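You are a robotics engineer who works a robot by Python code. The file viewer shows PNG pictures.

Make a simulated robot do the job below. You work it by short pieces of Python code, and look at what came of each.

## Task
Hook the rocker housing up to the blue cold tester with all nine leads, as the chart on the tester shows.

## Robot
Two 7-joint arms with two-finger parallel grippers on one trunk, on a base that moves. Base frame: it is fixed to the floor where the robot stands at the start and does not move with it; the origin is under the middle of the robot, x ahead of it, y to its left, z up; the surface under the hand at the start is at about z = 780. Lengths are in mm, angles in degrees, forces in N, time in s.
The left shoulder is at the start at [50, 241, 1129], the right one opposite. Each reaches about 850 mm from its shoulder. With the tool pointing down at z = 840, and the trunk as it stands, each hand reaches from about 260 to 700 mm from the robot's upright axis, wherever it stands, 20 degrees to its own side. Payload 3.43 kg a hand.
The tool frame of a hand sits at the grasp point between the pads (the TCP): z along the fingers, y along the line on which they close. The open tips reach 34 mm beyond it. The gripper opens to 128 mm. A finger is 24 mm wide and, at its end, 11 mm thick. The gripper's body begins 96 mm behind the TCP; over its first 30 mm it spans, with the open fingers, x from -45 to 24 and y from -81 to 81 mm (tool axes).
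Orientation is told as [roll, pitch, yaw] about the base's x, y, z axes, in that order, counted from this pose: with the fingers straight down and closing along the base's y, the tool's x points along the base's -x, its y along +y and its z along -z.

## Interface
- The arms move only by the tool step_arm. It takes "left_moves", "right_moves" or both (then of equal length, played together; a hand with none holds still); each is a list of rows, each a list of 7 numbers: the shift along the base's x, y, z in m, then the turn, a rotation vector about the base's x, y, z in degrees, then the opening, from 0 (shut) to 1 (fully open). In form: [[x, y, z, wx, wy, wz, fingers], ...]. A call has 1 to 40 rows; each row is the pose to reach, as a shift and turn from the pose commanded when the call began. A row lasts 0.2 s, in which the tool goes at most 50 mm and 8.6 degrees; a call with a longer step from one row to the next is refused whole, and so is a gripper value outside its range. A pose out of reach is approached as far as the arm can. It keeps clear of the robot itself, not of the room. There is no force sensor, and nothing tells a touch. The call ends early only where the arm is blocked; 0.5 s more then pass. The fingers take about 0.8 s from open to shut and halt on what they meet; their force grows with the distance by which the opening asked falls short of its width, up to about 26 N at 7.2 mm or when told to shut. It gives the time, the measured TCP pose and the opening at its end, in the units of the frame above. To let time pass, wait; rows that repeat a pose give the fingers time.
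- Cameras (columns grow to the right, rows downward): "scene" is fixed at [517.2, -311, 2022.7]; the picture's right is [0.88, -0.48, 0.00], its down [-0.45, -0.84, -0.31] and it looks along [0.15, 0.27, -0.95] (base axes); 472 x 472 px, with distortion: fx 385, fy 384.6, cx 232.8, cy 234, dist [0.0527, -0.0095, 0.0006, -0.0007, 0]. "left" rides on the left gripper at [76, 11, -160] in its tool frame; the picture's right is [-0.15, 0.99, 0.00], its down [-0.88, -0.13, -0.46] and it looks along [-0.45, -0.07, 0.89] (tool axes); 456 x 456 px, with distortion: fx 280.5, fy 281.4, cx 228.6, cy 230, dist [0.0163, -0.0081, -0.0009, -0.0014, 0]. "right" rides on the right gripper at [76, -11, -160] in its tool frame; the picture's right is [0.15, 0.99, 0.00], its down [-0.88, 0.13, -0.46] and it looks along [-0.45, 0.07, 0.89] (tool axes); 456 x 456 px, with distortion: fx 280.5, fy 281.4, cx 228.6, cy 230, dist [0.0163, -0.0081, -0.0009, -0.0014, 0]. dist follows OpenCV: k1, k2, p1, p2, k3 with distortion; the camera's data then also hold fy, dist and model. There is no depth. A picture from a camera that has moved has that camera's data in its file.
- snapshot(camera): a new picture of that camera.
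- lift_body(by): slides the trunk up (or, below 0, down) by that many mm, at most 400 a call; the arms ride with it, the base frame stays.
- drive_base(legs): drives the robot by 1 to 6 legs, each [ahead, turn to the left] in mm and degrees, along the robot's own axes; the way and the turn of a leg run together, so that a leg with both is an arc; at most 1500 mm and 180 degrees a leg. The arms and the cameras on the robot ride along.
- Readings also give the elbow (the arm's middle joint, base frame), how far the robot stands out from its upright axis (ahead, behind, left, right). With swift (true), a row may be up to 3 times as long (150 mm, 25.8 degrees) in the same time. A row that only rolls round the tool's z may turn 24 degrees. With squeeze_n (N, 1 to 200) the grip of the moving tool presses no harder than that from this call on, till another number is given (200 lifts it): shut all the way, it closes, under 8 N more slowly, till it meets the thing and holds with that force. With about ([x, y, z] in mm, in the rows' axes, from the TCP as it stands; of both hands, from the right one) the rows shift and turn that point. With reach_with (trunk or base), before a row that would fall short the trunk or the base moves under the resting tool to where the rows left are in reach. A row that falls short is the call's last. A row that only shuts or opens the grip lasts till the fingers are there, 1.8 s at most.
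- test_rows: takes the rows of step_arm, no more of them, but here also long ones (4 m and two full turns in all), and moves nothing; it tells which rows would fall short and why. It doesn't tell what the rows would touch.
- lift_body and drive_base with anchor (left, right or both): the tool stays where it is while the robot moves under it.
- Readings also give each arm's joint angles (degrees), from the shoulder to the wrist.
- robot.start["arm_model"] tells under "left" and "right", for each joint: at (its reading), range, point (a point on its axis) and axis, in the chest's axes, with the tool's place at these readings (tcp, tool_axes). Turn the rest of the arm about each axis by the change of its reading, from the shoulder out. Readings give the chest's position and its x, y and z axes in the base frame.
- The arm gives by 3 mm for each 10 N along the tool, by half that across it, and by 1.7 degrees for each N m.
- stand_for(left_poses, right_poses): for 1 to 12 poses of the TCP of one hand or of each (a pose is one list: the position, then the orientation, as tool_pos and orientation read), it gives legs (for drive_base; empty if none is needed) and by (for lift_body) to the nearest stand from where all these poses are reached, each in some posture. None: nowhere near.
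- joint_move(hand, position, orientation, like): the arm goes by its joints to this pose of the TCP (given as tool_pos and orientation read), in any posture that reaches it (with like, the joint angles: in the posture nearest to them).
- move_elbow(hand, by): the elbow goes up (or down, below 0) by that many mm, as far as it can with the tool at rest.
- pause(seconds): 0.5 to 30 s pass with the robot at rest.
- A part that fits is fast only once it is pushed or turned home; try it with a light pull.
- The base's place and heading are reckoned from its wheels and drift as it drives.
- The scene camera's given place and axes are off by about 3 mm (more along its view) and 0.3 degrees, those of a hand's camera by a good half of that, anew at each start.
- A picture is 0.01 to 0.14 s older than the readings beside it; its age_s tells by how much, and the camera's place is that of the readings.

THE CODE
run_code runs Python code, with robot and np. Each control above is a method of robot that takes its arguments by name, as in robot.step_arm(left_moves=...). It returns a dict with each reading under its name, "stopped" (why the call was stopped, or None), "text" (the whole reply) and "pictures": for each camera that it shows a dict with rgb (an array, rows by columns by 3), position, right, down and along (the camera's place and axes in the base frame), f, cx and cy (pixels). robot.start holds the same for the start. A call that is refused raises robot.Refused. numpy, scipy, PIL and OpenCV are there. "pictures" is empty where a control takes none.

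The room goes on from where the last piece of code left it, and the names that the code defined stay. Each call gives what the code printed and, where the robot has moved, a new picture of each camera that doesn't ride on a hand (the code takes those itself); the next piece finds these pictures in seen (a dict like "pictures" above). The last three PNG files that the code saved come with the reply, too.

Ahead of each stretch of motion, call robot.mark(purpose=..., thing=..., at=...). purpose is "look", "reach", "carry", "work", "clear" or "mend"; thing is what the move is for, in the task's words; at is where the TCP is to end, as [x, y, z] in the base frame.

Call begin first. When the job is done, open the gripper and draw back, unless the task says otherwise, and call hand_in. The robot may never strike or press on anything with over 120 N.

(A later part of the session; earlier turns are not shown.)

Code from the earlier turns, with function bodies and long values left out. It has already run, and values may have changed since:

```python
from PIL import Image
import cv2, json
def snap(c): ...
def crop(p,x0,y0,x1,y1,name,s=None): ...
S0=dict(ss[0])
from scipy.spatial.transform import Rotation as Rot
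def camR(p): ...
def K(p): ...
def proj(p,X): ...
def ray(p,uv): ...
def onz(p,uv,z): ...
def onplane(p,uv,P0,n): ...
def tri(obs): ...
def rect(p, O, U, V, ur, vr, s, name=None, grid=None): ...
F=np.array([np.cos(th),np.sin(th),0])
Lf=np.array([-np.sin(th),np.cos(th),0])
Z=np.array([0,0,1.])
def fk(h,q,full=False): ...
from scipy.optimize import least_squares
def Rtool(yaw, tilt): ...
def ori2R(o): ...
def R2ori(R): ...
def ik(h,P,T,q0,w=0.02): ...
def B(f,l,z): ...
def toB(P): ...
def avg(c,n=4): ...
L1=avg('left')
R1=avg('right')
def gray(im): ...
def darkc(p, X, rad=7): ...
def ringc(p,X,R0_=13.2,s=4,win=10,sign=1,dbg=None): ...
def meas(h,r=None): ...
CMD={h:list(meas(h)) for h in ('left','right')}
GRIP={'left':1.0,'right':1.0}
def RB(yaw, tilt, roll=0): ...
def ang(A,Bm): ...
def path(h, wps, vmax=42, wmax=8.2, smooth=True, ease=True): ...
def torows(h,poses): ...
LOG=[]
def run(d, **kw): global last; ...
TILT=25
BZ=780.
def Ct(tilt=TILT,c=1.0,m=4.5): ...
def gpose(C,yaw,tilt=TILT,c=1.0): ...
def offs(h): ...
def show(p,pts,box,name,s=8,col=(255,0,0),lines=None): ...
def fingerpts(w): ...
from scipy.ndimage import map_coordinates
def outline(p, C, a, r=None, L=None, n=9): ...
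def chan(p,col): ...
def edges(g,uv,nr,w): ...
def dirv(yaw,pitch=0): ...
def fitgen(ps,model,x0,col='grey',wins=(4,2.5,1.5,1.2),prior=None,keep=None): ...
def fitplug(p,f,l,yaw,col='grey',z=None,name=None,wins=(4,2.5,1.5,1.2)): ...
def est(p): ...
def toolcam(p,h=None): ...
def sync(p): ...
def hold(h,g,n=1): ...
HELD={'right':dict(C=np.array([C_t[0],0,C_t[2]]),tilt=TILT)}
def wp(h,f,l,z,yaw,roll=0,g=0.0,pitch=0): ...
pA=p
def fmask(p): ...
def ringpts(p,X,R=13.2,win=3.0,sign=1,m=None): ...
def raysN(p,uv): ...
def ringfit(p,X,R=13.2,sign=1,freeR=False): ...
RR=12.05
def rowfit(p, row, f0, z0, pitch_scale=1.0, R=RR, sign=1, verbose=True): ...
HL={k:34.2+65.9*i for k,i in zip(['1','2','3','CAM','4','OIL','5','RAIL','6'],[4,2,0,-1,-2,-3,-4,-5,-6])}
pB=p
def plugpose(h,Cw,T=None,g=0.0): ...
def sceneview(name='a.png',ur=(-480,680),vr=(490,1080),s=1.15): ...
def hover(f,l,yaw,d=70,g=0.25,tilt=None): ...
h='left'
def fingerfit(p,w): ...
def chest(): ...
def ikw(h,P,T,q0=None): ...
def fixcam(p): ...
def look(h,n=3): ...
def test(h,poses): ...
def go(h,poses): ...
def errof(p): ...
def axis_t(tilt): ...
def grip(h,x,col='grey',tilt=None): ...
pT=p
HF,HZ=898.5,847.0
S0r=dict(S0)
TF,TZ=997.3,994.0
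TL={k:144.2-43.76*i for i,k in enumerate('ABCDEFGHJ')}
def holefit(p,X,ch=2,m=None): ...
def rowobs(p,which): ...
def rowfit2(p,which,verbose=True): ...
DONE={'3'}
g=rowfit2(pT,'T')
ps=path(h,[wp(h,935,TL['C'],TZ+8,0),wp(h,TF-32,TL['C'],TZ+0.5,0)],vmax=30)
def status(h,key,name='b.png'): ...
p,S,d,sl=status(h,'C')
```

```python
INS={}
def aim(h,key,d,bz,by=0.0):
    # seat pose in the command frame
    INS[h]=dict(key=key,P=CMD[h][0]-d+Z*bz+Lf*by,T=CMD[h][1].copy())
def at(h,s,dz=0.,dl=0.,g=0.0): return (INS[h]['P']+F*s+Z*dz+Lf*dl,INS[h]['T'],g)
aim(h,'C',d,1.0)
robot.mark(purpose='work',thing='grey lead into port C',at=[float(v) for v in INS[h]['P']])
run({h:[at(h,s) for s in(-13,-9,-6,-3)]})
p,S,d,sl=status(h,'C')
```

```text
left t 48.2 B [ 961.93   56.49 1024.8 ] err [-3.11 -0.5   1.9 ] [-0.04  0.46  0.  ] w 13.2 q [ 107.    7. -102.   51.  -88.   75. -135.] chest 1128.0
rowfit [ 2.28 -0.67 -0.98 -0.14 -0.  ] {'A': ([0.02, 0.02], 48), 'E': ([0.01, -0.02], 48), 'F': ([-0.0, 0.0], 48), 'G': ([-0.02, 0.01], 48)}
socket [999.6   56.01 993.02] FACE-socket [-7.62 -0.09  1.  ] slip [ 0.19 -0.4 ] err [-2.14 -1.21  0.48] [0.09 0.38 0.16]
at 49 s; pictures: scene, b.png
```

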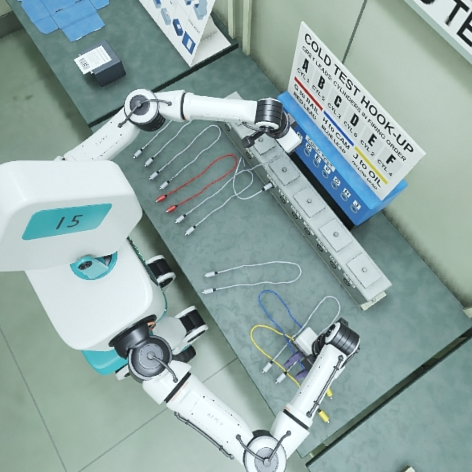

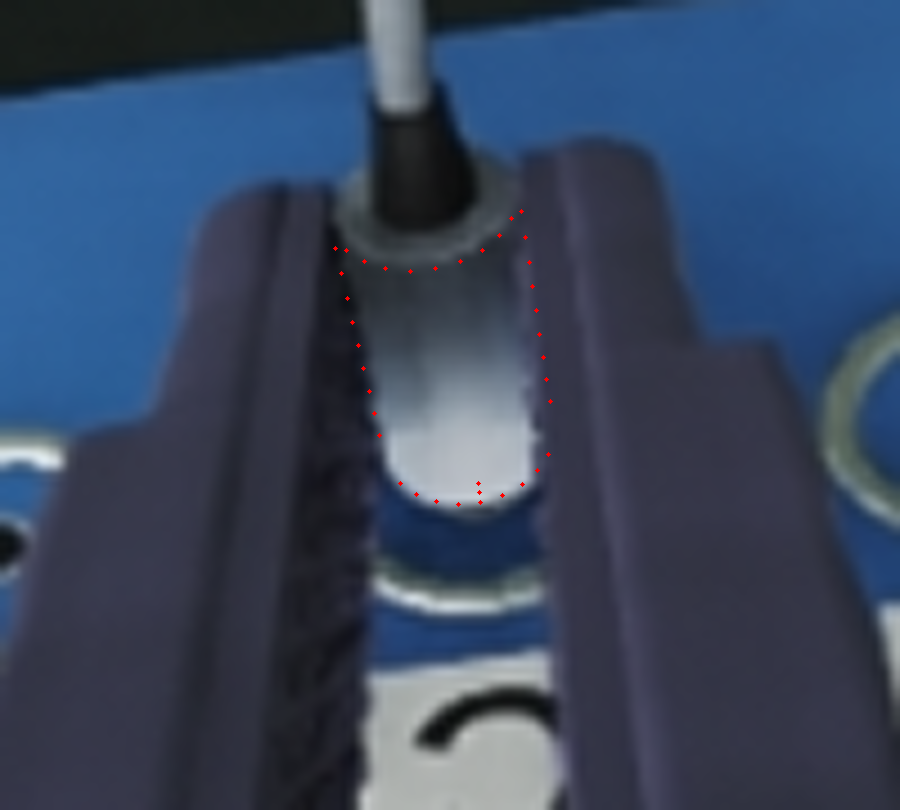

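```python
run({h:[at(h,s,0.3) for s in(-1.5,0)]})
p,S,d,sl=status(h,'C')
```

```text
left t 49.8 B [ 962.7    57.22 1023.4 ] err [-5.34  0.23  0.2 ] [0.13 0.58 0.08] w 13.2 q [ 107.    6. -102.   50.  -88.   76. -136.] chest 1128.1
rowfit [ 1.07 -0.58 -2.14 -0.05 -0.06] {'A': ([0.04, 0.02], 48), 'E': ([-0.02, -0.02], 48), 'F': ([-0.03, 0.02], 48), 'G': ([0.02, 0.0], 48)}
socket [998.38  56.1  991.87] FACE-socket [-6.72 -0.13  0.93] slip [ 0.33 -0.37] err [-5.33 -1.16 -0.91] [0.09 0.63 0.13]
at 50 s; pictures: scene, b.png
```

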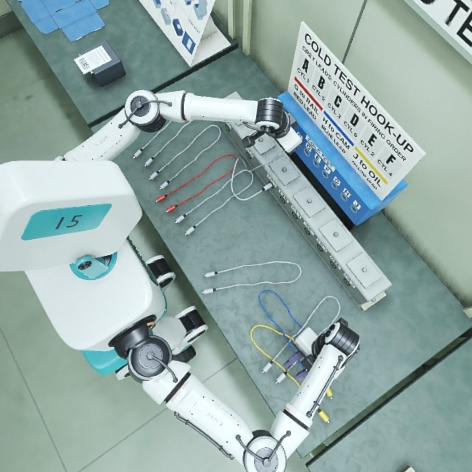

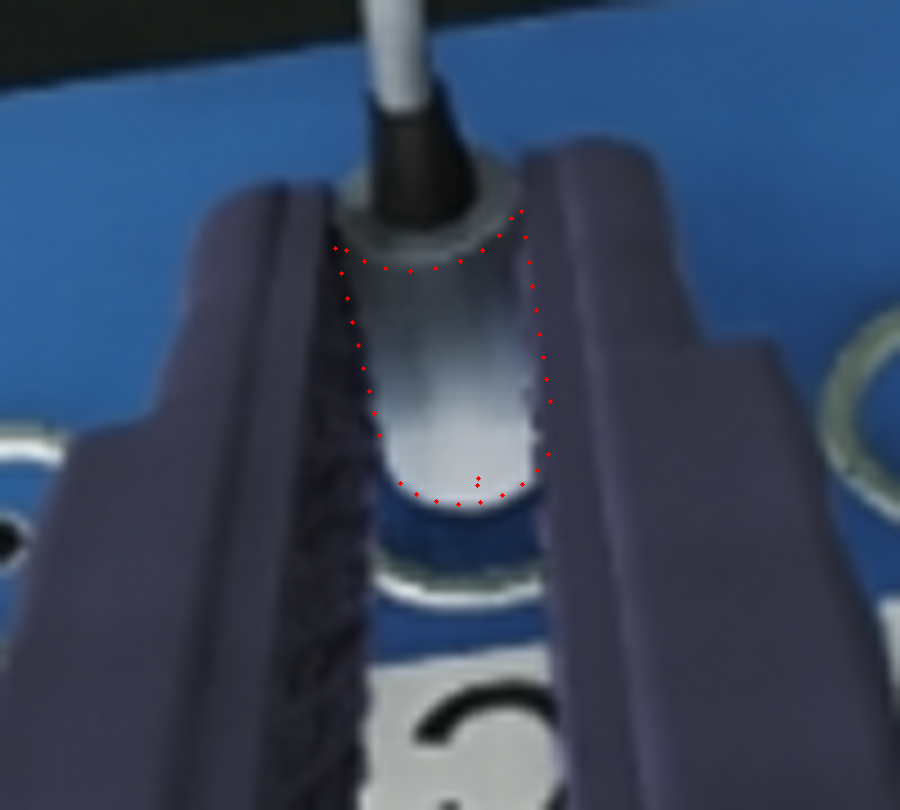

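```python
def repitch(h,deg,reach=23):
    I=INS[h];tip_t=HELD[h]['C']+axis_t(HELD[h]['tilt'])*reach
    tip=I['P']+I['T']@tip_t
    I['T']=Rot.from_rotvec(Lf*np.radians(deg)).as_matrix()@I['T'];I['P']=tip-I['T']@tip_t
repitch(h,3.0)
run({h:[at(h,s,0.3) for s in(-4,-3,-1,1)]})
p,S,d,sl=status(h,'C')
```

```text
left t 51.0 B [ 968.09   55.72 1025.6 ] err [-2.53 -1.27  0.43] [0.05 0.47 0.14] w 13.2 q [ 106.    3. -100.   41.  -86.   79. -142.] chest 1128.0
rowfit [ 1.84  1.58 -1.49 -0.14 -0.05] {'A': ([0.03, 0.02], 48), 'E': ([-0.02, 0.01], 48), 'F': ([-0.02, -0.01], 48)}
socket [999.17  58.26 992.52] FACE-socket [-4.03 -0.14  1.14] slip [ 0.36 -0.34] err [-2.91  1.04 -0.58] [0.03 0.54 0.11]
at 51 s; pictures: scene, b.png
```

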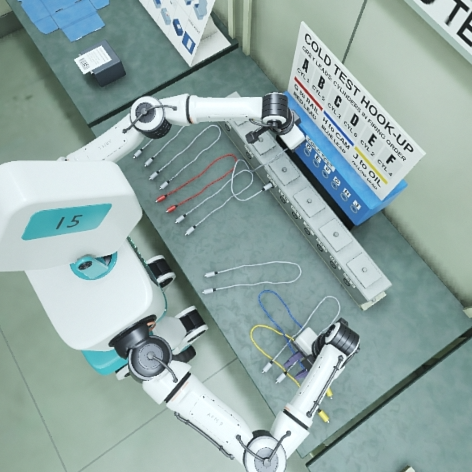

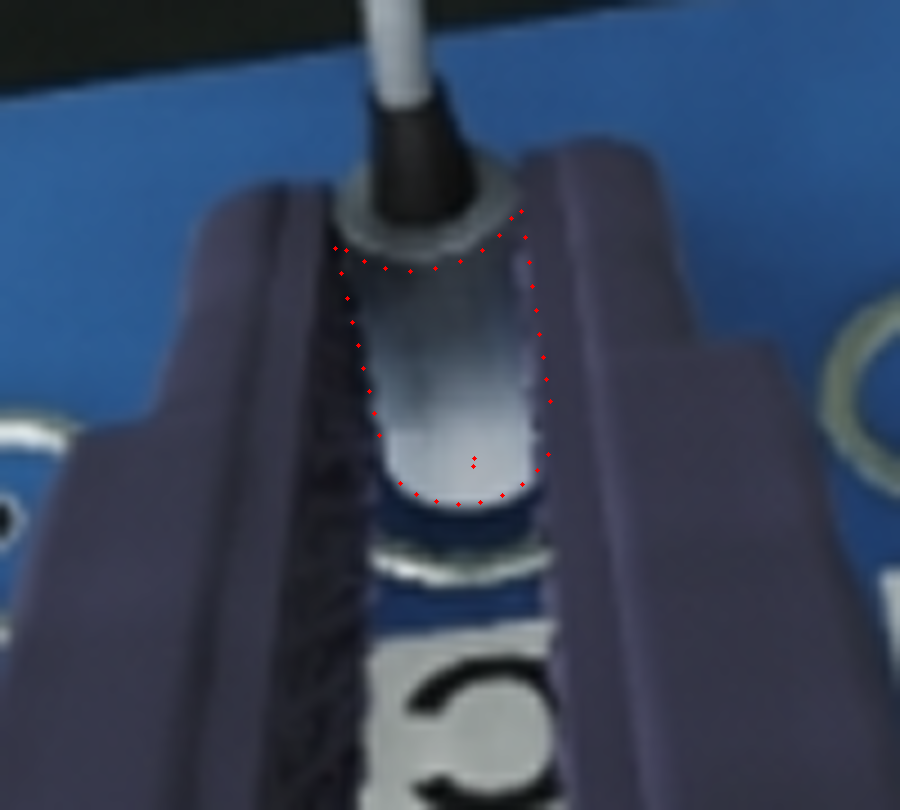

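```python
run({h:[at(h,s,0.8) for s in(3,5,6.5)]})
p,S,d,sl=status(h,'C')
```

```text
left t 51.7 B [ 970.48   57.7  1026.  ] err [-5.64  0.72  0.33] [-0.01  1.07  0.14] w 13.2 q [ 105.    1. -100.   38.  -85.   79. -144.] chest 1128.6
rowfit [ 2.36  0.62 -1.83 -0.11 -0.05] {'A': ([0.03, 0.01], 48), 'E': ([-0.03, 0.03], 48), 'F': ([-0.01, -0.03], 48)}
socket [999.68  57.3  992.18] FACE-socket [-2.41 -0.05  1.24] slip [ 0.28 -0.38] err [-5.94  0.21 -1.03] [-0.04  1.14  0.04]
at 52 s; pictures: scene, b.png
```

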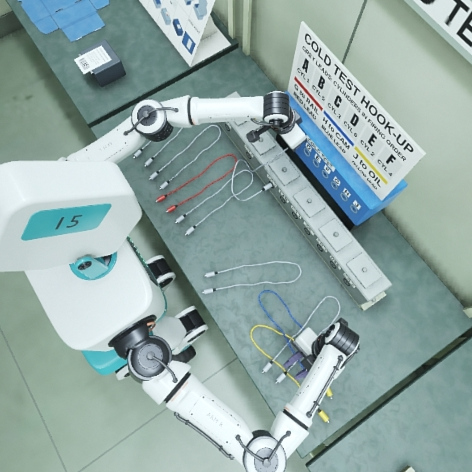

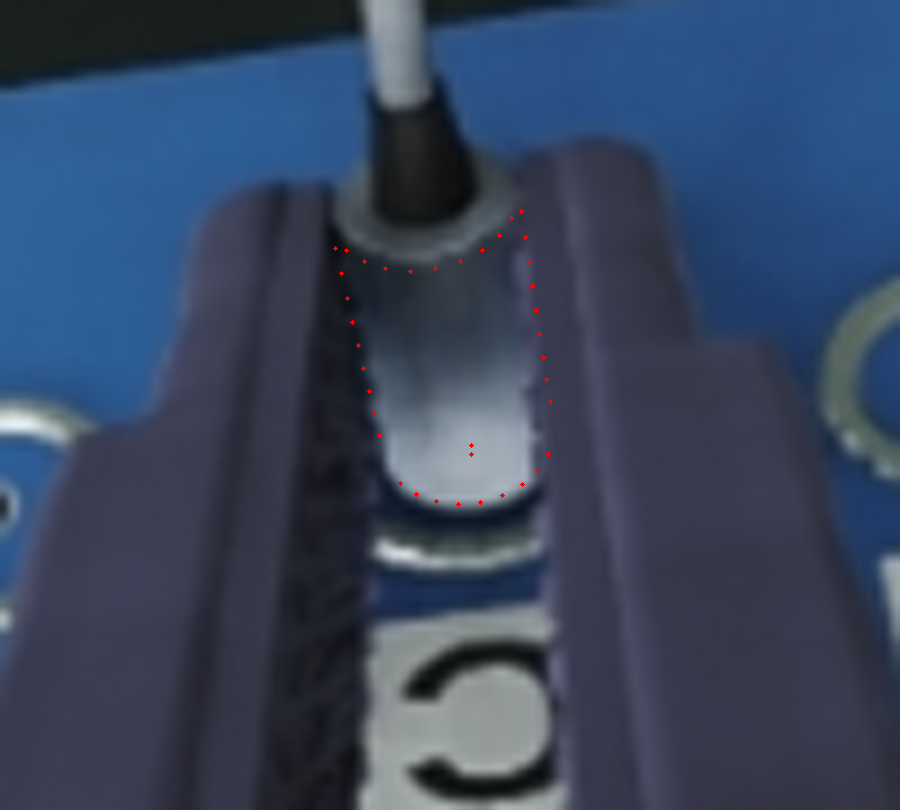

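```python
run({h:[at(h,s,0.6) for s in(8,9)]})
p,S,d,sl=status(h,'C')
```

```text
left t 52.2 B [ 970.88   57.67 1026.4 ] err [-7.74  0.68  0.93] [ 0.03  1.67 -0.03] w 13.3 q [ 105.    0. -100.   36.  -85.   80. -145.] chest 1128.6
rowfit [ 2.12  0.47 -1.23 -0.08 -0.03] {'A': ([0.03, 0.01], 48), 'E': ([-0.02, 0.01], 48), 'F': ([-0.01, -0.01], 48)}
socket [999.43  57.15 992.77] FACE-socket [-2.2  -0.14  1.42] slip [ 0.16 -0.39] err [-8.24 -0.11  0.16] [ 0.11  1.6  -0.02]
at 52 s; pictures: scene, b.png
```

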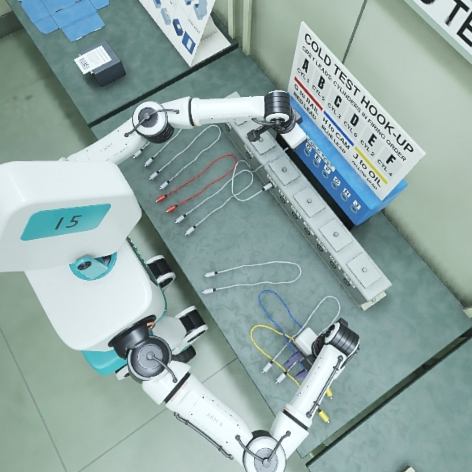

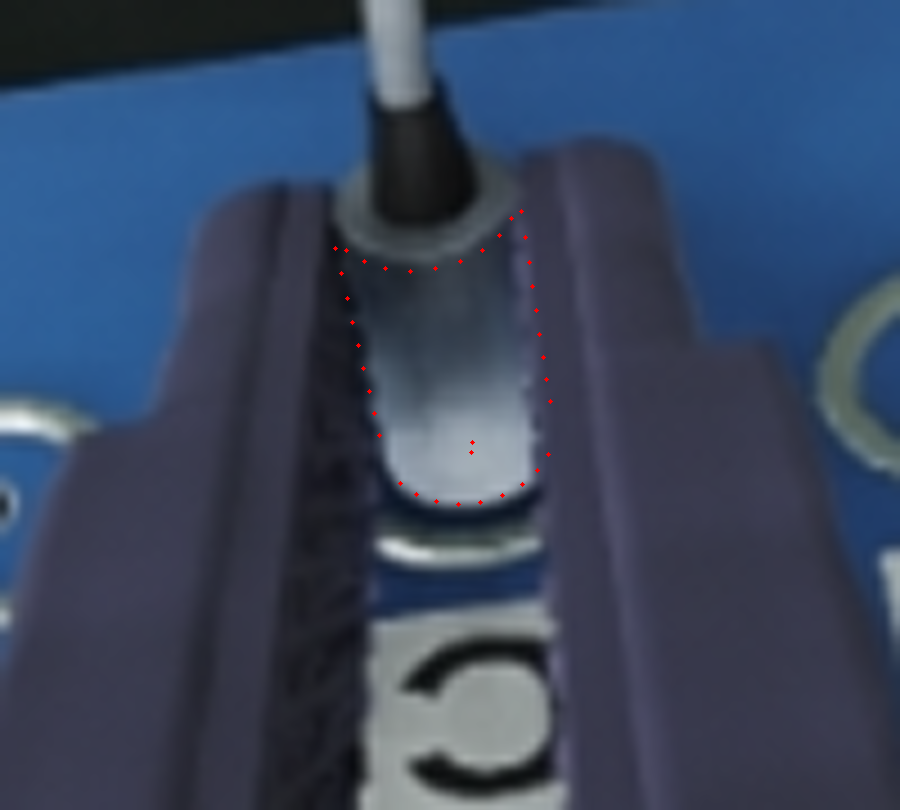

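```python
run({h:[at(h,s,0.5) for s in(3,-2.5,-5.2)]})
p,S,d,sl=status(h,'C')
```

```text
left t 53.4 B [ 968.91   57.04 1025.6 ] err [4.49 0.06 0.23] [ 0.07 -0.73  0.1 ] w 13.2 q [ 106.    4. -101.   45.  -87.   77. -139.] chest 1127.7
rowfit [ 2.01 -1.14 -0.36  0.08 -0.08] {'A': ([0.04, 0.01], 48), 'E': ([-0.05, -0.03], 48), 'F': ([-0.03, 0.01], 48), 'G': ([0.05, 0.01], 48)}
socket [999.29  55.54 993.66] FACE-socket [-2.44 -0.04  1.54] slip [ 0.01 -0.38] err [ 4.31 -1.4   0.13] [-0.02 -0.78 -0.09]
at 53 s; pictures: scene, b.png
```

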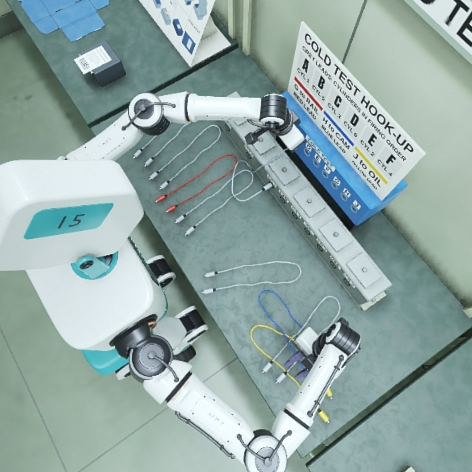

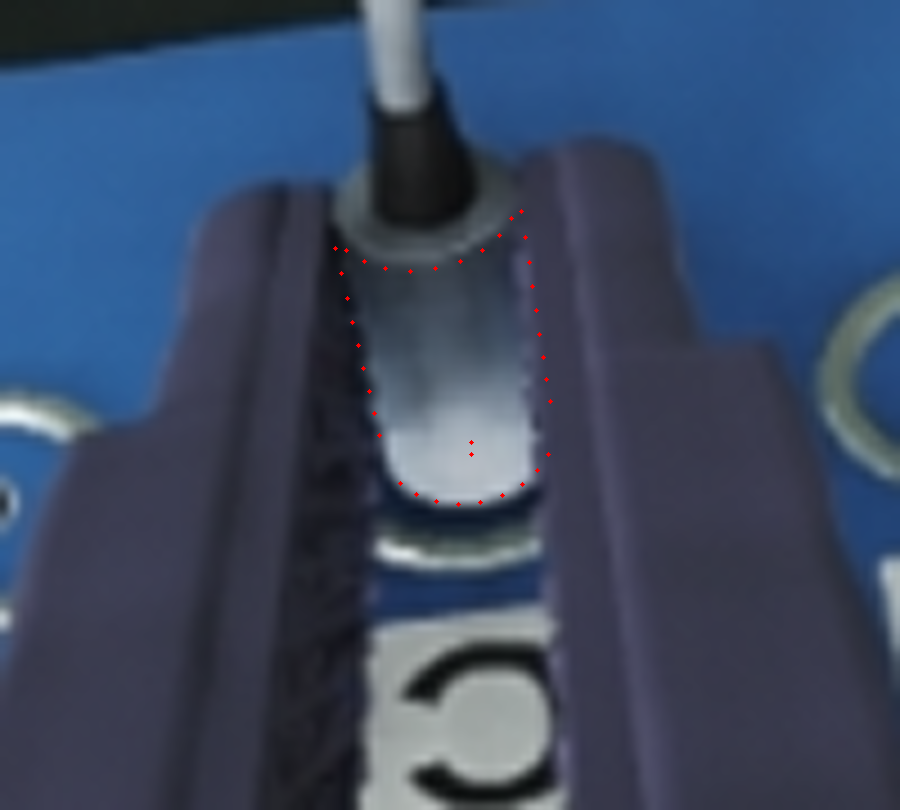

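```python
def seat(p,key,col='grey',name=None,keep=None,free=False):
    g=rowfit2(p,'T' if key in TL else 'H',verbose=False);S=g(key)
    m=lambda y:(S+F*(y[0]-14)+Lf*y[1],dirv(y[2]),y[3],28)
    y,e,_=fitgen([p],m,[0,0,0,7.1],col,wins=(3,1.5,1.2),keep=keep,prior=lambda y:np.array([y[2]*0.1,(y[3]-7.1)*1.0]))
    if name:
        uv,_,_=outline(p,*m(y));c=uv.mean(0).astype(int);show(p,np.r_[uv,[proj(p,S)]],(max(0,c[0]-40),max(0,c[1]-40),c[0]+40,c[1]+40),name,10)
    return y,round(e,2)
print('CYL3 in pT',seat(pT,'3',name='a.png'))
prel=[q for q in LOG if q['hand']=='right' and abs(q['w']-28.7)<.2][0]
print('CYL3 after release',seat(prel,'3',name='b.png'))
for q in (pT,pA,pB):
    g=rowfit2(q,'H',verbose=False)
    print([ (k,np.round(toB(Xh-onplane(q,uv,g(k),F)),2)) for k,(uv,n) in q['obs'].items() if k in HL and k!='3' for Xh in [holefit(q,g(k),1)] if Xh is not None])
print('C now',seat(p,'C',name='c.png',keep=lambda uv,k:(k==1)*1.0))
```

```text
CYL3 in pT (array([-0.02, -0.28,  0.45,  7.32]), 0.29)
CYL3 after release (array([ 0.31, -0.09, -0.15,  7.53]), 0.21)
[('1', array([-0.  ,  0.05,  0.17])), ('2', array([0.  , 0.04, 0.2 ])), ('CAM', array([-0.  , -0.24,  0.07])), ('4', array([ 0.  , -0.16,  0.26]))]
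[('2', array([ 0.  , -0.06,  0.42])), ('4', array([ 0.  , -0.21,  0.49])), ('OIL', array([-0.  , -0.28,  0.37]))]
[('2', array([-0.  ,  0.08,  0.43])), ('CAM', array([ 0.  , -0.05,  0.31])), ('4', array([-0.  , -0.24,  0.26]))]
C now (array([ 0.17, -0.21, -1.13,  6.96]), 0.18)
at 53 s; pictures: a.png, b.png, c.png
```

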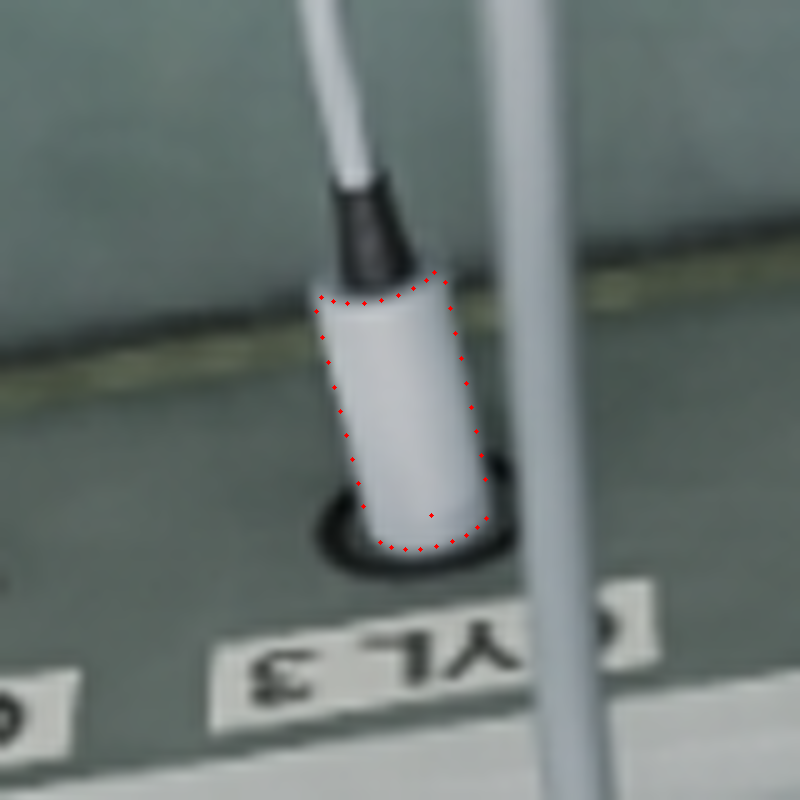

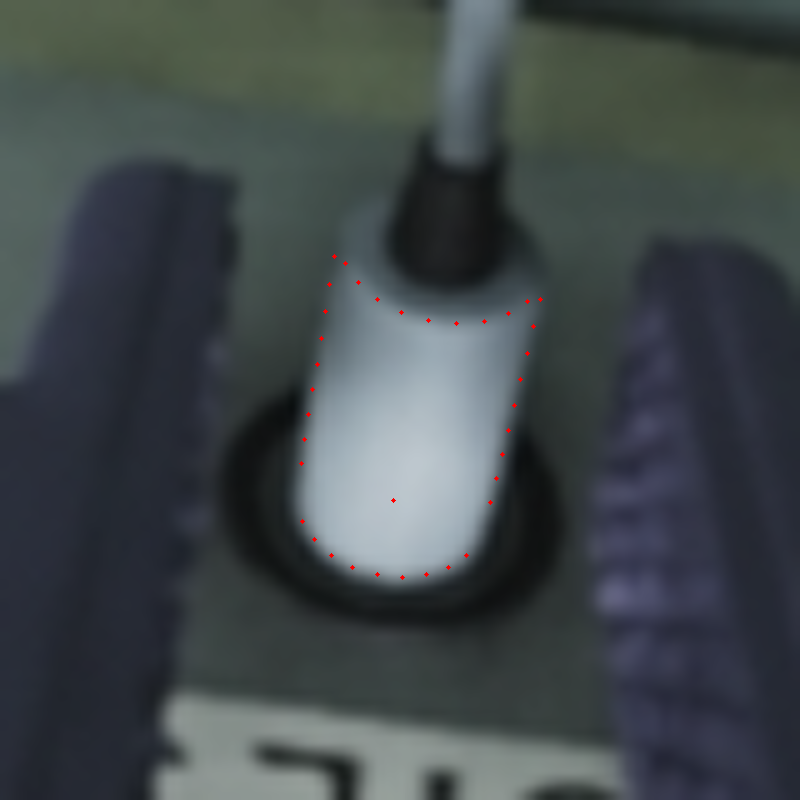

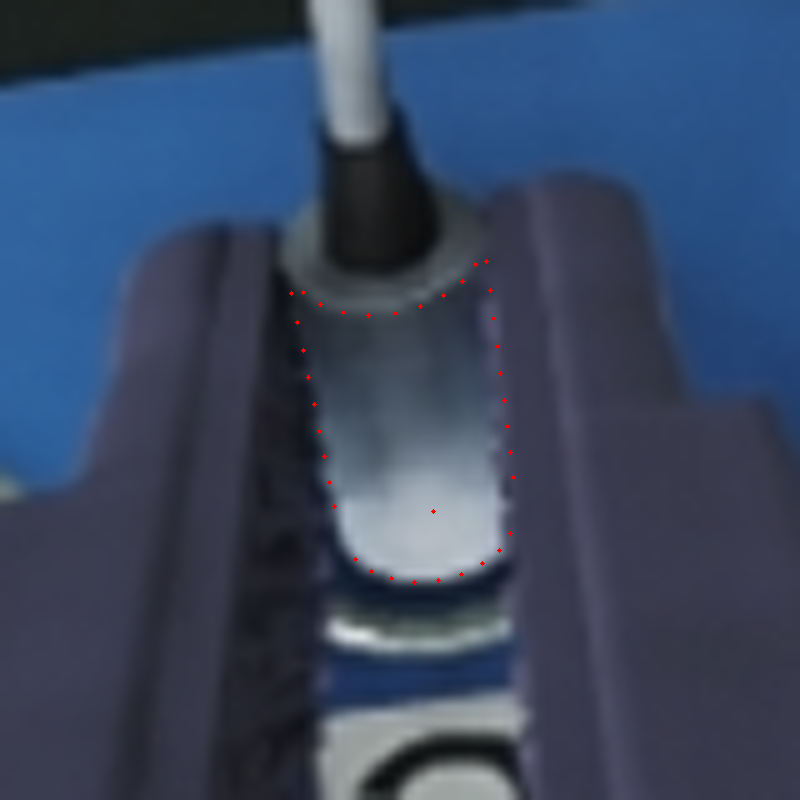

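```python
PR=7.5
PLUG={'G1a':(591.5,422.5,197.8,'grey'),'G1b':(607.8,370.8,197,'grey'),'G2a':(594.6,314.3,192.7,'grey'),'G2b':(606,261.4,192.4,'grey'),
'G3a':(587.5,122.3,187,'grey'),'G3b':(593.7,68,189.5,'grey'),'Ra':(572,225,180,'red'),'Rb':(582.5,172,180,'red'),
'G6a':(557,-429,193,'grey'),'G6b':(575,-477,187.5,'grey'),'G5b':(583.4,-286.5,171.6,'grey'),'G5a':(614.4,-192.6,164,'grey'),'G4a':(572,-100.3,147,'grey'),'G4b':(535,-140.8,154.3,'grey'),
'G5a2':(600.5,-189.8,220,'grey'),'G4a2':(571,-96,158,'grey')}
for i,q in enumerate(LOG):print(i,q['hand'],q['w'],toB(q['position']).round(),end=' | ')
def plugobs(q,k):
    f,l,y,col=PLUG[k];X=B(f,l,BZ+PR);uv=proj(q,X)
    if not(22<uv[0]<434 and 22<uv[1]<434):return None
    x,e,_=fitgen([q],lambda x:(B(x[0],x[1],BZ+PR),dirv(x[2]),x[3],28),[f,l,y,7.2],col,wins=(3,1.5,1.2),prior=lambda x:np.array([(x[3]-7.2)*.5]))
    if e>0.3 or np.hypot(x[0]-f,x[1]-l)>5:return None
    return proj(q,B(x[0],x[1],BZ+PR))
```

```text
0 right 44.9 [ 764. -291.  991.] | 1 right 18.8 [ 736. -296.  929.] | 2 right 13.6 [ 736. -296.  929.] | 3 right 13.6 [ 648.   23. 1021.] | 4 right 13.6 [713.  24. 988.] | 5 right 13.6 [730.  24. 992.] | 6 right 13.6 [735.  24. 992.] | 7 right 13.6 [735.  25. 993.] | 8 right 13.6 [735.  24. 992.] | 9 right 28.7 [734.  24. 992.] | 10 right 31.5 [ 754. -442.  992.] | 11 left 128.0 [ 597.  205. 1270.] | 12 left 67.1 [ 667.  101. 1123.] | 13 left 67.1 [740. -73. 998.] | 14 left 21.6 [ 724. -103.  926.] | 15 left 13.2 [ 724. -104.  927.] | 16 left 13.2 [ 733.   70. 1169.] | 17 left 13.2 [ 818.   68. 1132.] | 18 left 13.2 [ 830.   66. 1134.] | 19 left 13.2 [ 830.   66. 1133.] | 20 left 13.2 [ 841.   68. 1142.] | 21 left 13.2 [ 845.   68. 1144.] | 22 left 13.3 [ 846.   67. 1146.] | 23 left 13.2 [ 839.   67. 1140.] |
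at 53 s; pictures: none, as the robot has not moved
```

```python
for q in LOG[3:10]:q['held']=(np.array([-3,0,34.8]),axis_t(25))
sets=[(L1,['G1a','G1b','G2a','G2b','G3a','G3b','Ra','Rb','G4a']),(R1,[]),(LOG[0],['G5b','G5a','G4a','G4b','G6a','G6b']),(LOG[1],['G5b','G5a','G4b','G6a']),
(LOG[3],[]),(LOG[4],[]),(LOG[10],['G6a','G6b']),(LOG[11],['G1a','G1b','G2a','G2b','G3a','G3b','Ra','Rb','G4a2']),(LOG[12],['G4a2','G4b','G3b']),(LOG[13],['G4a2','G4b','G5a2']),(LOG[14],['G4a2','G5a2']),
(LOG[16],[]),(LOG[17],[]),(LOG[20],[])]
OBS=[]
for i,(q,ks) in enumerate(sets):
    o={}
    for k in ks:
        uv=plugobs(q,k)
        if uv is not None:o[k]=(uv,0.2)
    for wh in 'HT':
        if wh=='T' and i<11:continue
        if wh=='H' and i in(2,3,6,9,10):continue
        for k,(uv,n) in rowobs(q,wh).items():
            if n>=26:o[k]=(uv,0.12*48/n)
    OBS.append(o);print(i,list(o))
pk=sorted({k for o in OBS for k in o if k in PLUG})
HI=dict(zip(['1','2','3','CAM','4','OIL','5','RAIL','6'],[4,2,0,-1,-2,-3,-4,-5,-6]));TI={k:4-i for i,k in enumerate('ABCDEFGHJ')}
def BAres(x):
    hf,hz,hl,hp,yaw,tf,tz,tl,tp,pz=x[:10];mt=x[10:24].reshape(2,7);pl_=x[24:24+2*len(pk)].reshape(-1,2);cp=x[24+2*len(pk):].reshape(-1,6)
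    r=[(mt/[1,1,1,.2,.2,.2,.003]).ravel(),(cp/[.9,.9,.6,.07,.07,.07]).ravel(),[yaw/.5]]
    for (q,_),o,c in zip(sets,OBS,cp):
        m=mt[int(q['hand']=='right')];Rc=camR(q);q2=dict(q);q2['position']=q['position']+c[:3]+Rc.T@m[:3]
        R2=Rot.from_rotvec(np.radians(m[3:6])).as_matrix()@Rc@Rot.from_rotvec(np.radians(c[3:])).as_matrix();q2['right'],q2['down'],q2['along']=R2
        q2['f']=q['f']*(1+m[6]*0);X=[]
        for k in o:
            if k in HI:l=hl+hp*HI[k];X.append(B(hf+np.radians(yaw)*l,l,hz))
            elif k in TI:l=tl+tp*TI[k];X.append(B(tf+np.radians(yaw)*l,l,tz))
            else:X.append(B(*pl_[pk.index(k)],pz))
        if X:r.append(((proj(q2,X)-np.array([v[0] for v in o.values()]))/np.array([v[1] for v in o.values()])[:,None]).ravel())
    return np.concatenate(r)
x0=np.r_[898,847,34.2,65.9,0,997,993,-31,43.76,787.5,np.zeros(14),np.ravel([PLUG[k][:2] for k in pk]),np.zeros(6*len(sets))]
s=least_squares(BAres,x0,loss='soft_l1',f_scale=2,x_scale='jac')
cov=np.linalg.inv(s.jac.T@s.jac);sd=np.sqrt(np.diag(cov))
np.set_printoptions(precision=3)
print('hf hz hl hp yaw tf tz tl tp pz',s.x[:10],sd[:10]);print(s.x[10:24].reshape(2,7),sd[10:24]);print('rms',np.sqrt(np.mean(s.fun**2)))
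np.set_printoptions(precision=2)
print(s.x[24+2*len(pk):].reshape(-1,6))
```

```text
0 ['G1a', 'G1b', 'G2a', 'G2b', 'G3a', 'G3b', 'Ra', 'Rb', 'G4a', '1', '2', 'CAM']
1 ['CAM', '4', 'OIL', '5']
2 ['G5b', 'G5a', 'G4a', 'G4b', 'G6a']
3 ['G5b', 'G5a', 'G6a']
4 ['1', '2', '4', 'OIL']
5 ['2', 'CAM', '4']
6 ['G6a', 'G6b']
7 ['G1a', 'G1b', 'G2a', 'G2b', 'G3a', 'G3b', 'Ra', 'Rb', 'G4a2', '1', '2', 'CAM']
8 ['G4a2', 'G4b', 'CAM', '4']
9 ['G4a2', 'G4b', 'G5a2']
10 ['G4a2', 'G5a2']
11 ['1', '2', 'CAM', '4', 'F', 'G', 'H', 'J']
12 ['A', 'E', 'F', 'G']
13 ['A', 'E', 'F']
hf hz hl hp yaw tf tz tl tp pz [ 898.468  846.901   34.103   66.001   -0.095 1001.774  989.959  -32.867   44.616  786.538] [0.791 1.14  0.596 0.179 0.085 2.533 2.012 1.242 0.484 1.004]
[[-1.088  0.231 -1.066 -0.128 -0.066 -0.016 -0.   ]
 [-0.326 -0.501 -1.229  0.096 -0.019  0.138 -0.   ]] [0.574 0.707 0.764 0.089 0.074 0.07  0.003 0.686 0.823 0.706 0.142 0.091 0.067 0.003]
rms 0.43946423374843435
[[ 0.32  0.21 -0.14  0.02  0.01 -0.02]
 [ 0.67  0.34 -0.05 -0.03  0.02  0.02]
 [ 1.02  0.04  0.18  0.01 -0.   -0.01]
 [-0.59  0.67 -0.3  -0.03  0.    0.04]
 [-0.87  0.05  0.23  0.01  0.   -0.04]
 [-0.63 -0.6  -0.14  0.02 -0.01  0.  ]
 [-0.11 -0.42  0.05  0.01 -0.   -0.01]
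 [ 1.02  0.55  1.12  0.01  0.06 -0.04]
 [ 0.29 -0.25 -0.66 -0.02  0.02 -0.  ]
 [ 1.08  0.14 -0.23 -0.    0.04 -0.  ]
 [-1.01  0.59  0.29 -0.02 -0.03  0.  ]
 [-1.56 -0.82 -0.4   0.02 -0.07 -0.03]
 [-0.34  0.25  0.32 -0.04  0.01  0.03]
 [ 0.53 -0.86 -0.06 -0.01  0.    0.05]]
at 53 s; pictures: none, as the robot has not moved
```

```python
BZ=778.5;PR=7.5
DONE.add('C')
def release(h,wps,g=0.21,back=55,roll_clear=None):
    I=INS[h];P,T=CMD[h][0].copy(),CMD[h][1].copy()
    old=GRIP[h];GRIP[h]=g
    ps=path(h,[(P-T[:,2]*back,T,g)]+wps);GRIP[h]=old
    assert test(h,ps),'not in reach'
    robot.mark(purpose='clear',thing='lead in port '+I['key'],at=[float(v) for v in P-T[:,2]*back])
    run({h:hold(h,g)})
    p=look(h);DONE.add(I['key'])
    print('seat',I['key'],seat(p,I['key'],HELD[h].get('col','grey'),name='c.png'),'err',toB(errof(p)))
    return ps
ps=release('left',[(B(800,150,1060),RB(45,22),0.22),(B(660,330,1000),RB(150,22),0.22)])
run({'left':ps})
Sq=sceneview('b.png');pl=look('left');crop(pl,0,0,456,456,'a.png',2)
```

```text
left t 54.3 B [ 964.14   56.48 1025.7 ] err [-0.28 -0.5   0.33] [-0.17 -0.15  0.12] w 27.4 q [ 106.    4. -101.   45.  -86.   78. -139.] chest 1127.7
seat C (array([-1.1 , -0.08,  0.12,  7.32]), 0.34) err [-0.1  -0.72 -0.86]
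left t 58.9 B [ 662.35  330.43 1002.8 ] err [2.35 0.43 2.8 ] [-0.04 -0.31 -0.24] w 27.4 q [ 128.   53. -124.  101.  -65.  106.   11.] chest 1128.0
at 59 s; pictures: scene, c.png, b.png, a.png
```

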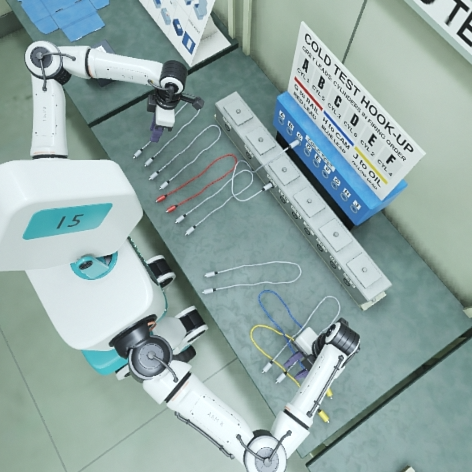

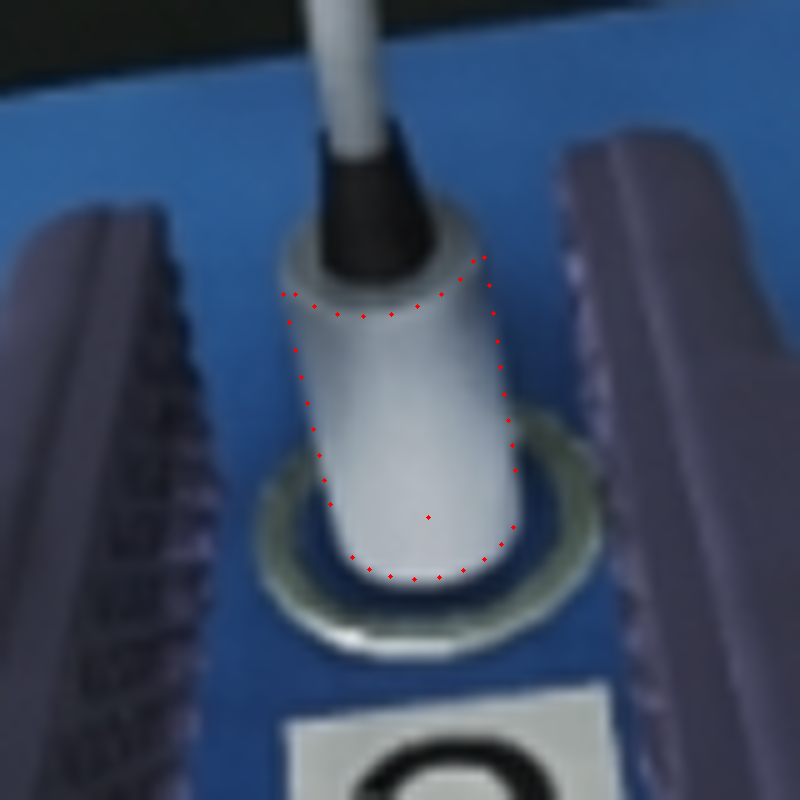

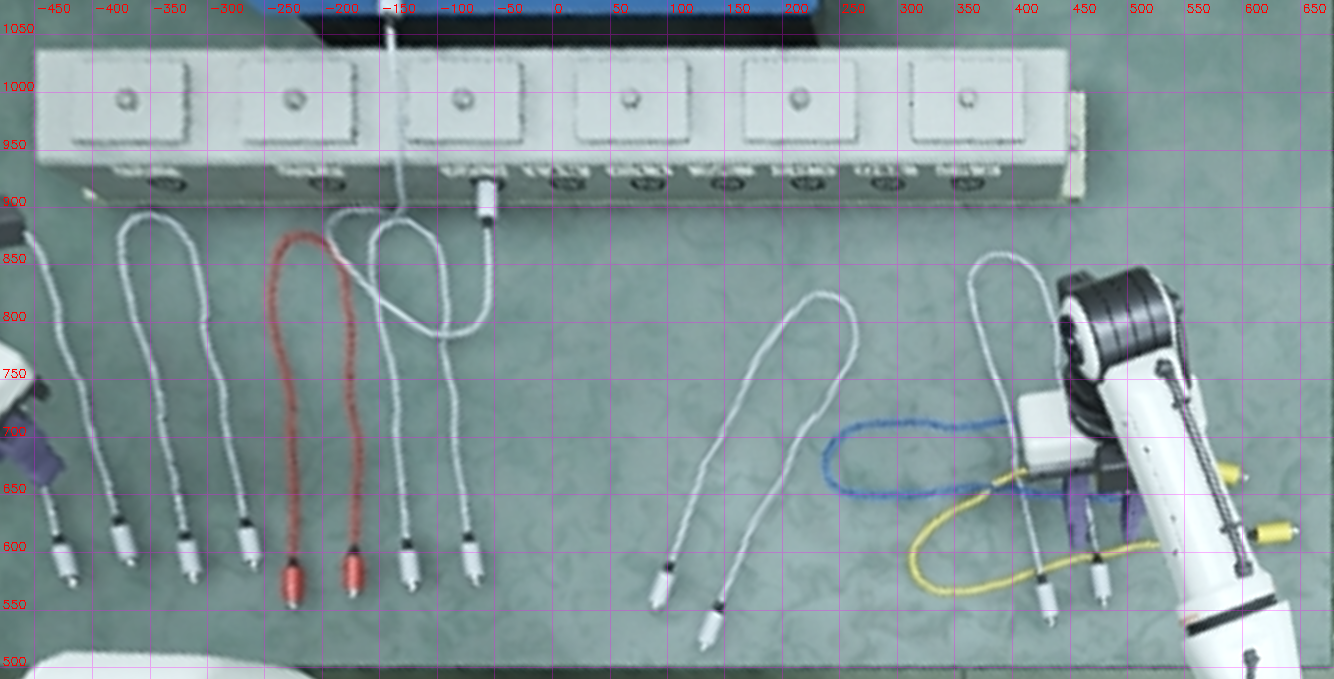

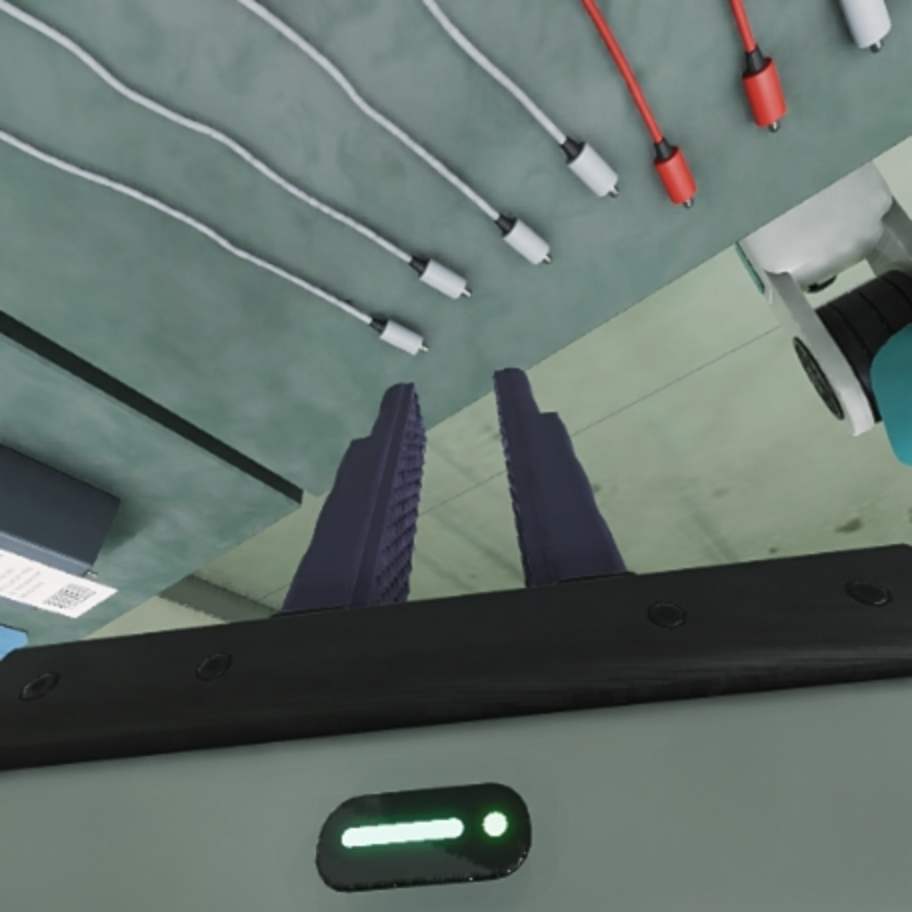

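```python
def seat(p,key,col='grey',name=None):
    g=rowfit2(p,'T' if key in TL else 'H',verbose=False);S=g(key)+(Z*0.33 if key in HL else 0)
    m=lambda y:(S+F*(y[0]-14)+Lf*y[1],F,7.4,28)
    y,e,_=fitgen([p],m,[0,0],col,wins=(3,1.5,1.2),keep=lambda uv,k:(k==1)*1.0+(k==0)*0.5)
    if name:
        uv,_,_=outline(p,*m(y));c=uv.mean(0).astype(int);show(p,np.r_[uv,[proj(p,S)]],(max(0,c[0]-40),max(0,c[1]-40),c[0]+40,c[1]+40),name,10)
    return y,round(e,2)
print(seat(prel,'3'),seat(pT,'3'),seat(LOG[-2],'C'))
def footprint(p,x,w=22,name='b.png',tilt=None):
    tilt=tilt or TILT
    a=dirv(x[2]);n=np.cross(Z,a);O=B(x[0],x[1],BZ+2.2);s=10
    im=rect(p,O,-n,a,(-45,45),(-55,35),s)
    back=24*np.cos(np.radians(tilt))+4.5-14
    for sg in(-1,1):
        cv2.rectangle(im,(int((45+sg*w/2)*s),int((35+back)*s)),(int((45+sg*(w/2+11))*s),int((35+back-9)*s)),(255,0,0),1)
    Image.fromarray(im).save(name)
h='right'
p=look(h);x,e=fitplug(p,575,-477,187.5,name='c.png');print(x,e,toB(errof(p)));footprint(p,x)
```

```text
(array([ 0.6 , -0.07]), 0.06) (array([ 0.38, -0.27]), 0.07) (array([-0.44, -0.05]), 0.09)
[ 573.46 -476.01  189.08] 0.22162437956661823 [ 0.75  2.2  -1.25]
at 59 s; pictures: c.png, b.png
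```

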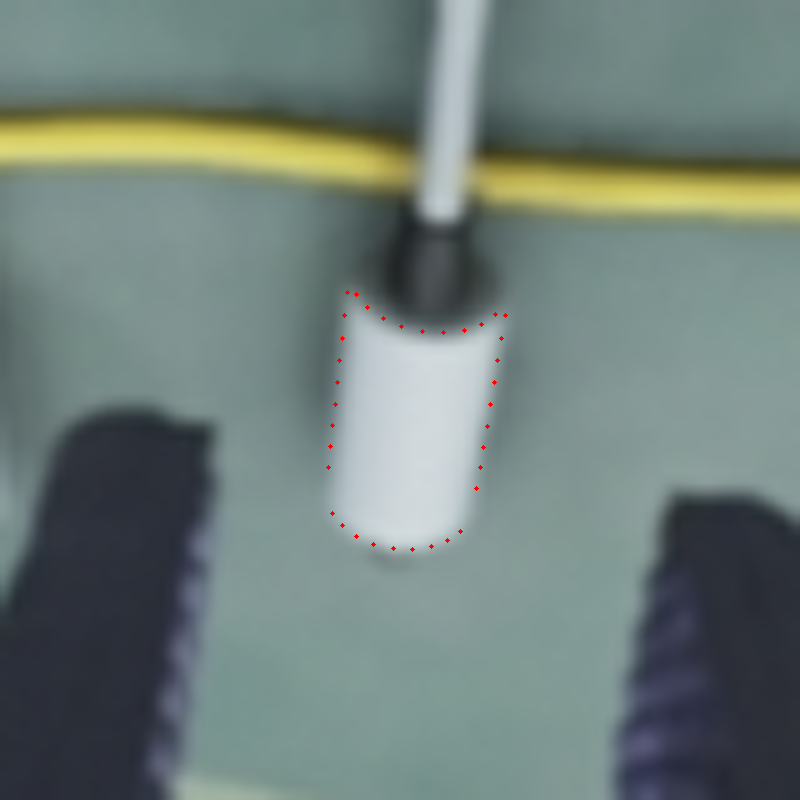

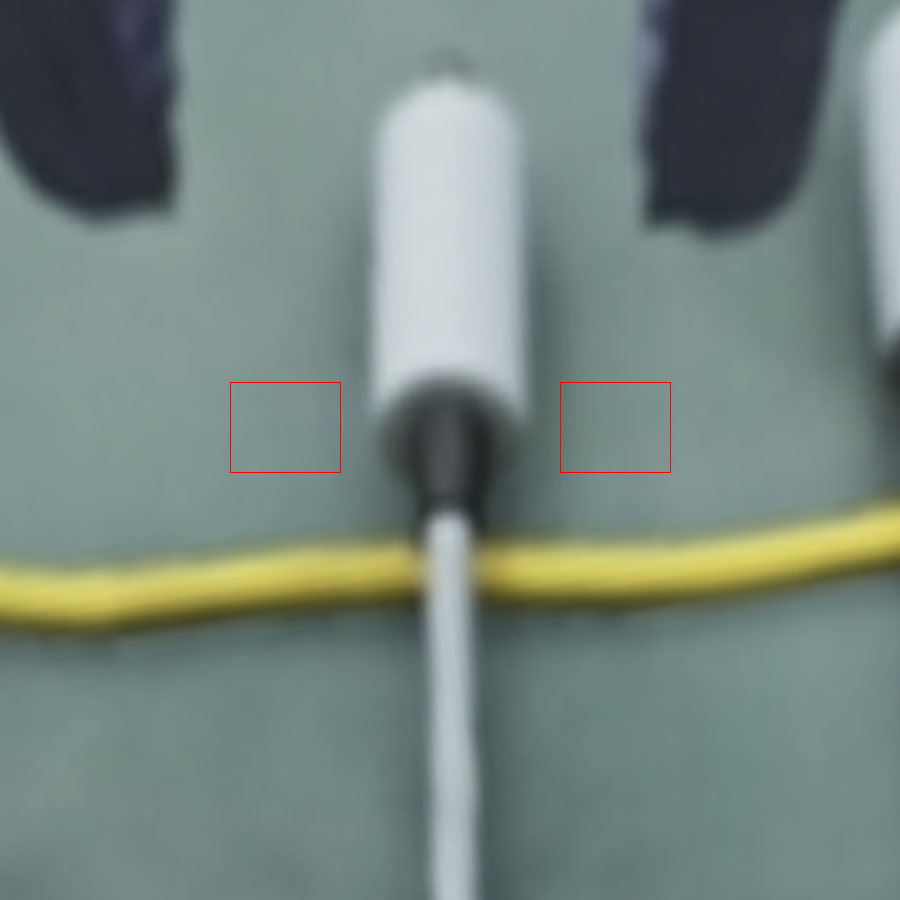

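```python
FREE={'left':[np.zeros(3)]*2,'right':[B(0,0,-0.5)]*2}
def smooth_err(p):
    h=p['hand'];e=0.5*(errof(p)+p['meas'][0]-p['cmd'][0])
    if not p.get('cnt'):FREE[h].append(e);p['cnt']=1
    m=np.mean(FREE[h][-14:],0);return m+0.5*(e-m),m
def descend(h,p,x,col='grey',tilt=None,slide=0,w=22,c=1.0):
    tilt=tilt or TILT
    es,m=smooth_err(p)
    q=dict(p);q['position']=p['position']-errof(p)+es
    x,e=fitplug(q,*x,col=col)
    Pg,Tg=gpose(B(x[0],x[1],BZ+PR),x[2],tilt,c);Pg=Pg-m;a=dirv(x[2]);g=w/128
    if slide:
        ps=[(P,T,g) for P,T,_ in path(h,[(Pg+a*slide+Z*14,Tg,g)],vmax=22)]+[(Pg+a*slide+Z*5,Tg,g),(Pg+a*slide*.9,Tg,g),(Pg+a*slide*.4,Tg,g),(Pg,Tg,g)]
    else:
        ps=[(P,T,g) for P,T,_ in path(h,[(Pg-Tg[:,2]*25,Tg,g),(Pg,Tg,g)],vmax=25)]
    robot.mark(purpose='reach',thing=col+' lead plug',at=[float(v) for v in Pg])
    go(h,ps)
    p=look(h);es,m=smooth_err(p);p['position']=p['position']-errof(p)+es
    P,T=est(p);x2,e=fitplug(p,*x,col=col,name='b.png');C=T.T@(B(x2[0],x2[1],BZ+PR)-P)
    print('plug',x2,round(e,2),'in tool',C,'want',Ct(tilt,c),'corner over bench',round((P+T@[12,0,34])[2]-BZ,2))
    ok=np.linalg.norm((C-Ct(tilt,c))[[0,2]])<2.6 and abs(C[1])<3 and e<0.6
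    return x2,ok
x2,ok=descend(h,p,x)
if ok:
    pg=grip(h,x2)
    ps=path(h,[wp(h,580,-485,830,184),wp(h,650,-590,910,135),wp(h,760,-560,930,75),wp(h,800,-400,885,15),wp(h,835,HL['6'],HZ+8,0),wp(h,HF-32,HL['6'],HZ+0.6,0)])
    print(len(ps),test(h,ps))
```

```text
right t 60.3 B [ 589.39 -473.47  815.3 ] err [ 1.24  1.76 -0.68] [ 0.11 -0.07  0.16] w 21.7 q [  65.   78.  -79.  101.   88. -102. -166.] chest 1128.0
plug [ 573.56 -476.46  189.4 ] 0.39 in tool [-1.48  0.35 33.28] want [-1.85  0.   33.29] corner over bench 1.18
right t 61.1 B [ 587.14 -473.86  815.7 ] err [-1.    1.37 -0.28] [ 0.11 -0.07  0.16] w 13.6 q [  65.   79.  -79.  101.   88. -102. -166.] chest 1128.0
held {'C': array([ 0.56,  0.  , 32.33]), 'tilt': 25.017676865699716, 'col': 'grey', 'dy': np.float64(0.43116492847689103)} before [-1.49  0.35 33.28] fit [-2.26  0.43] 0.25
25 True
at 61 s; pictures: scene, b.png, g.png
```

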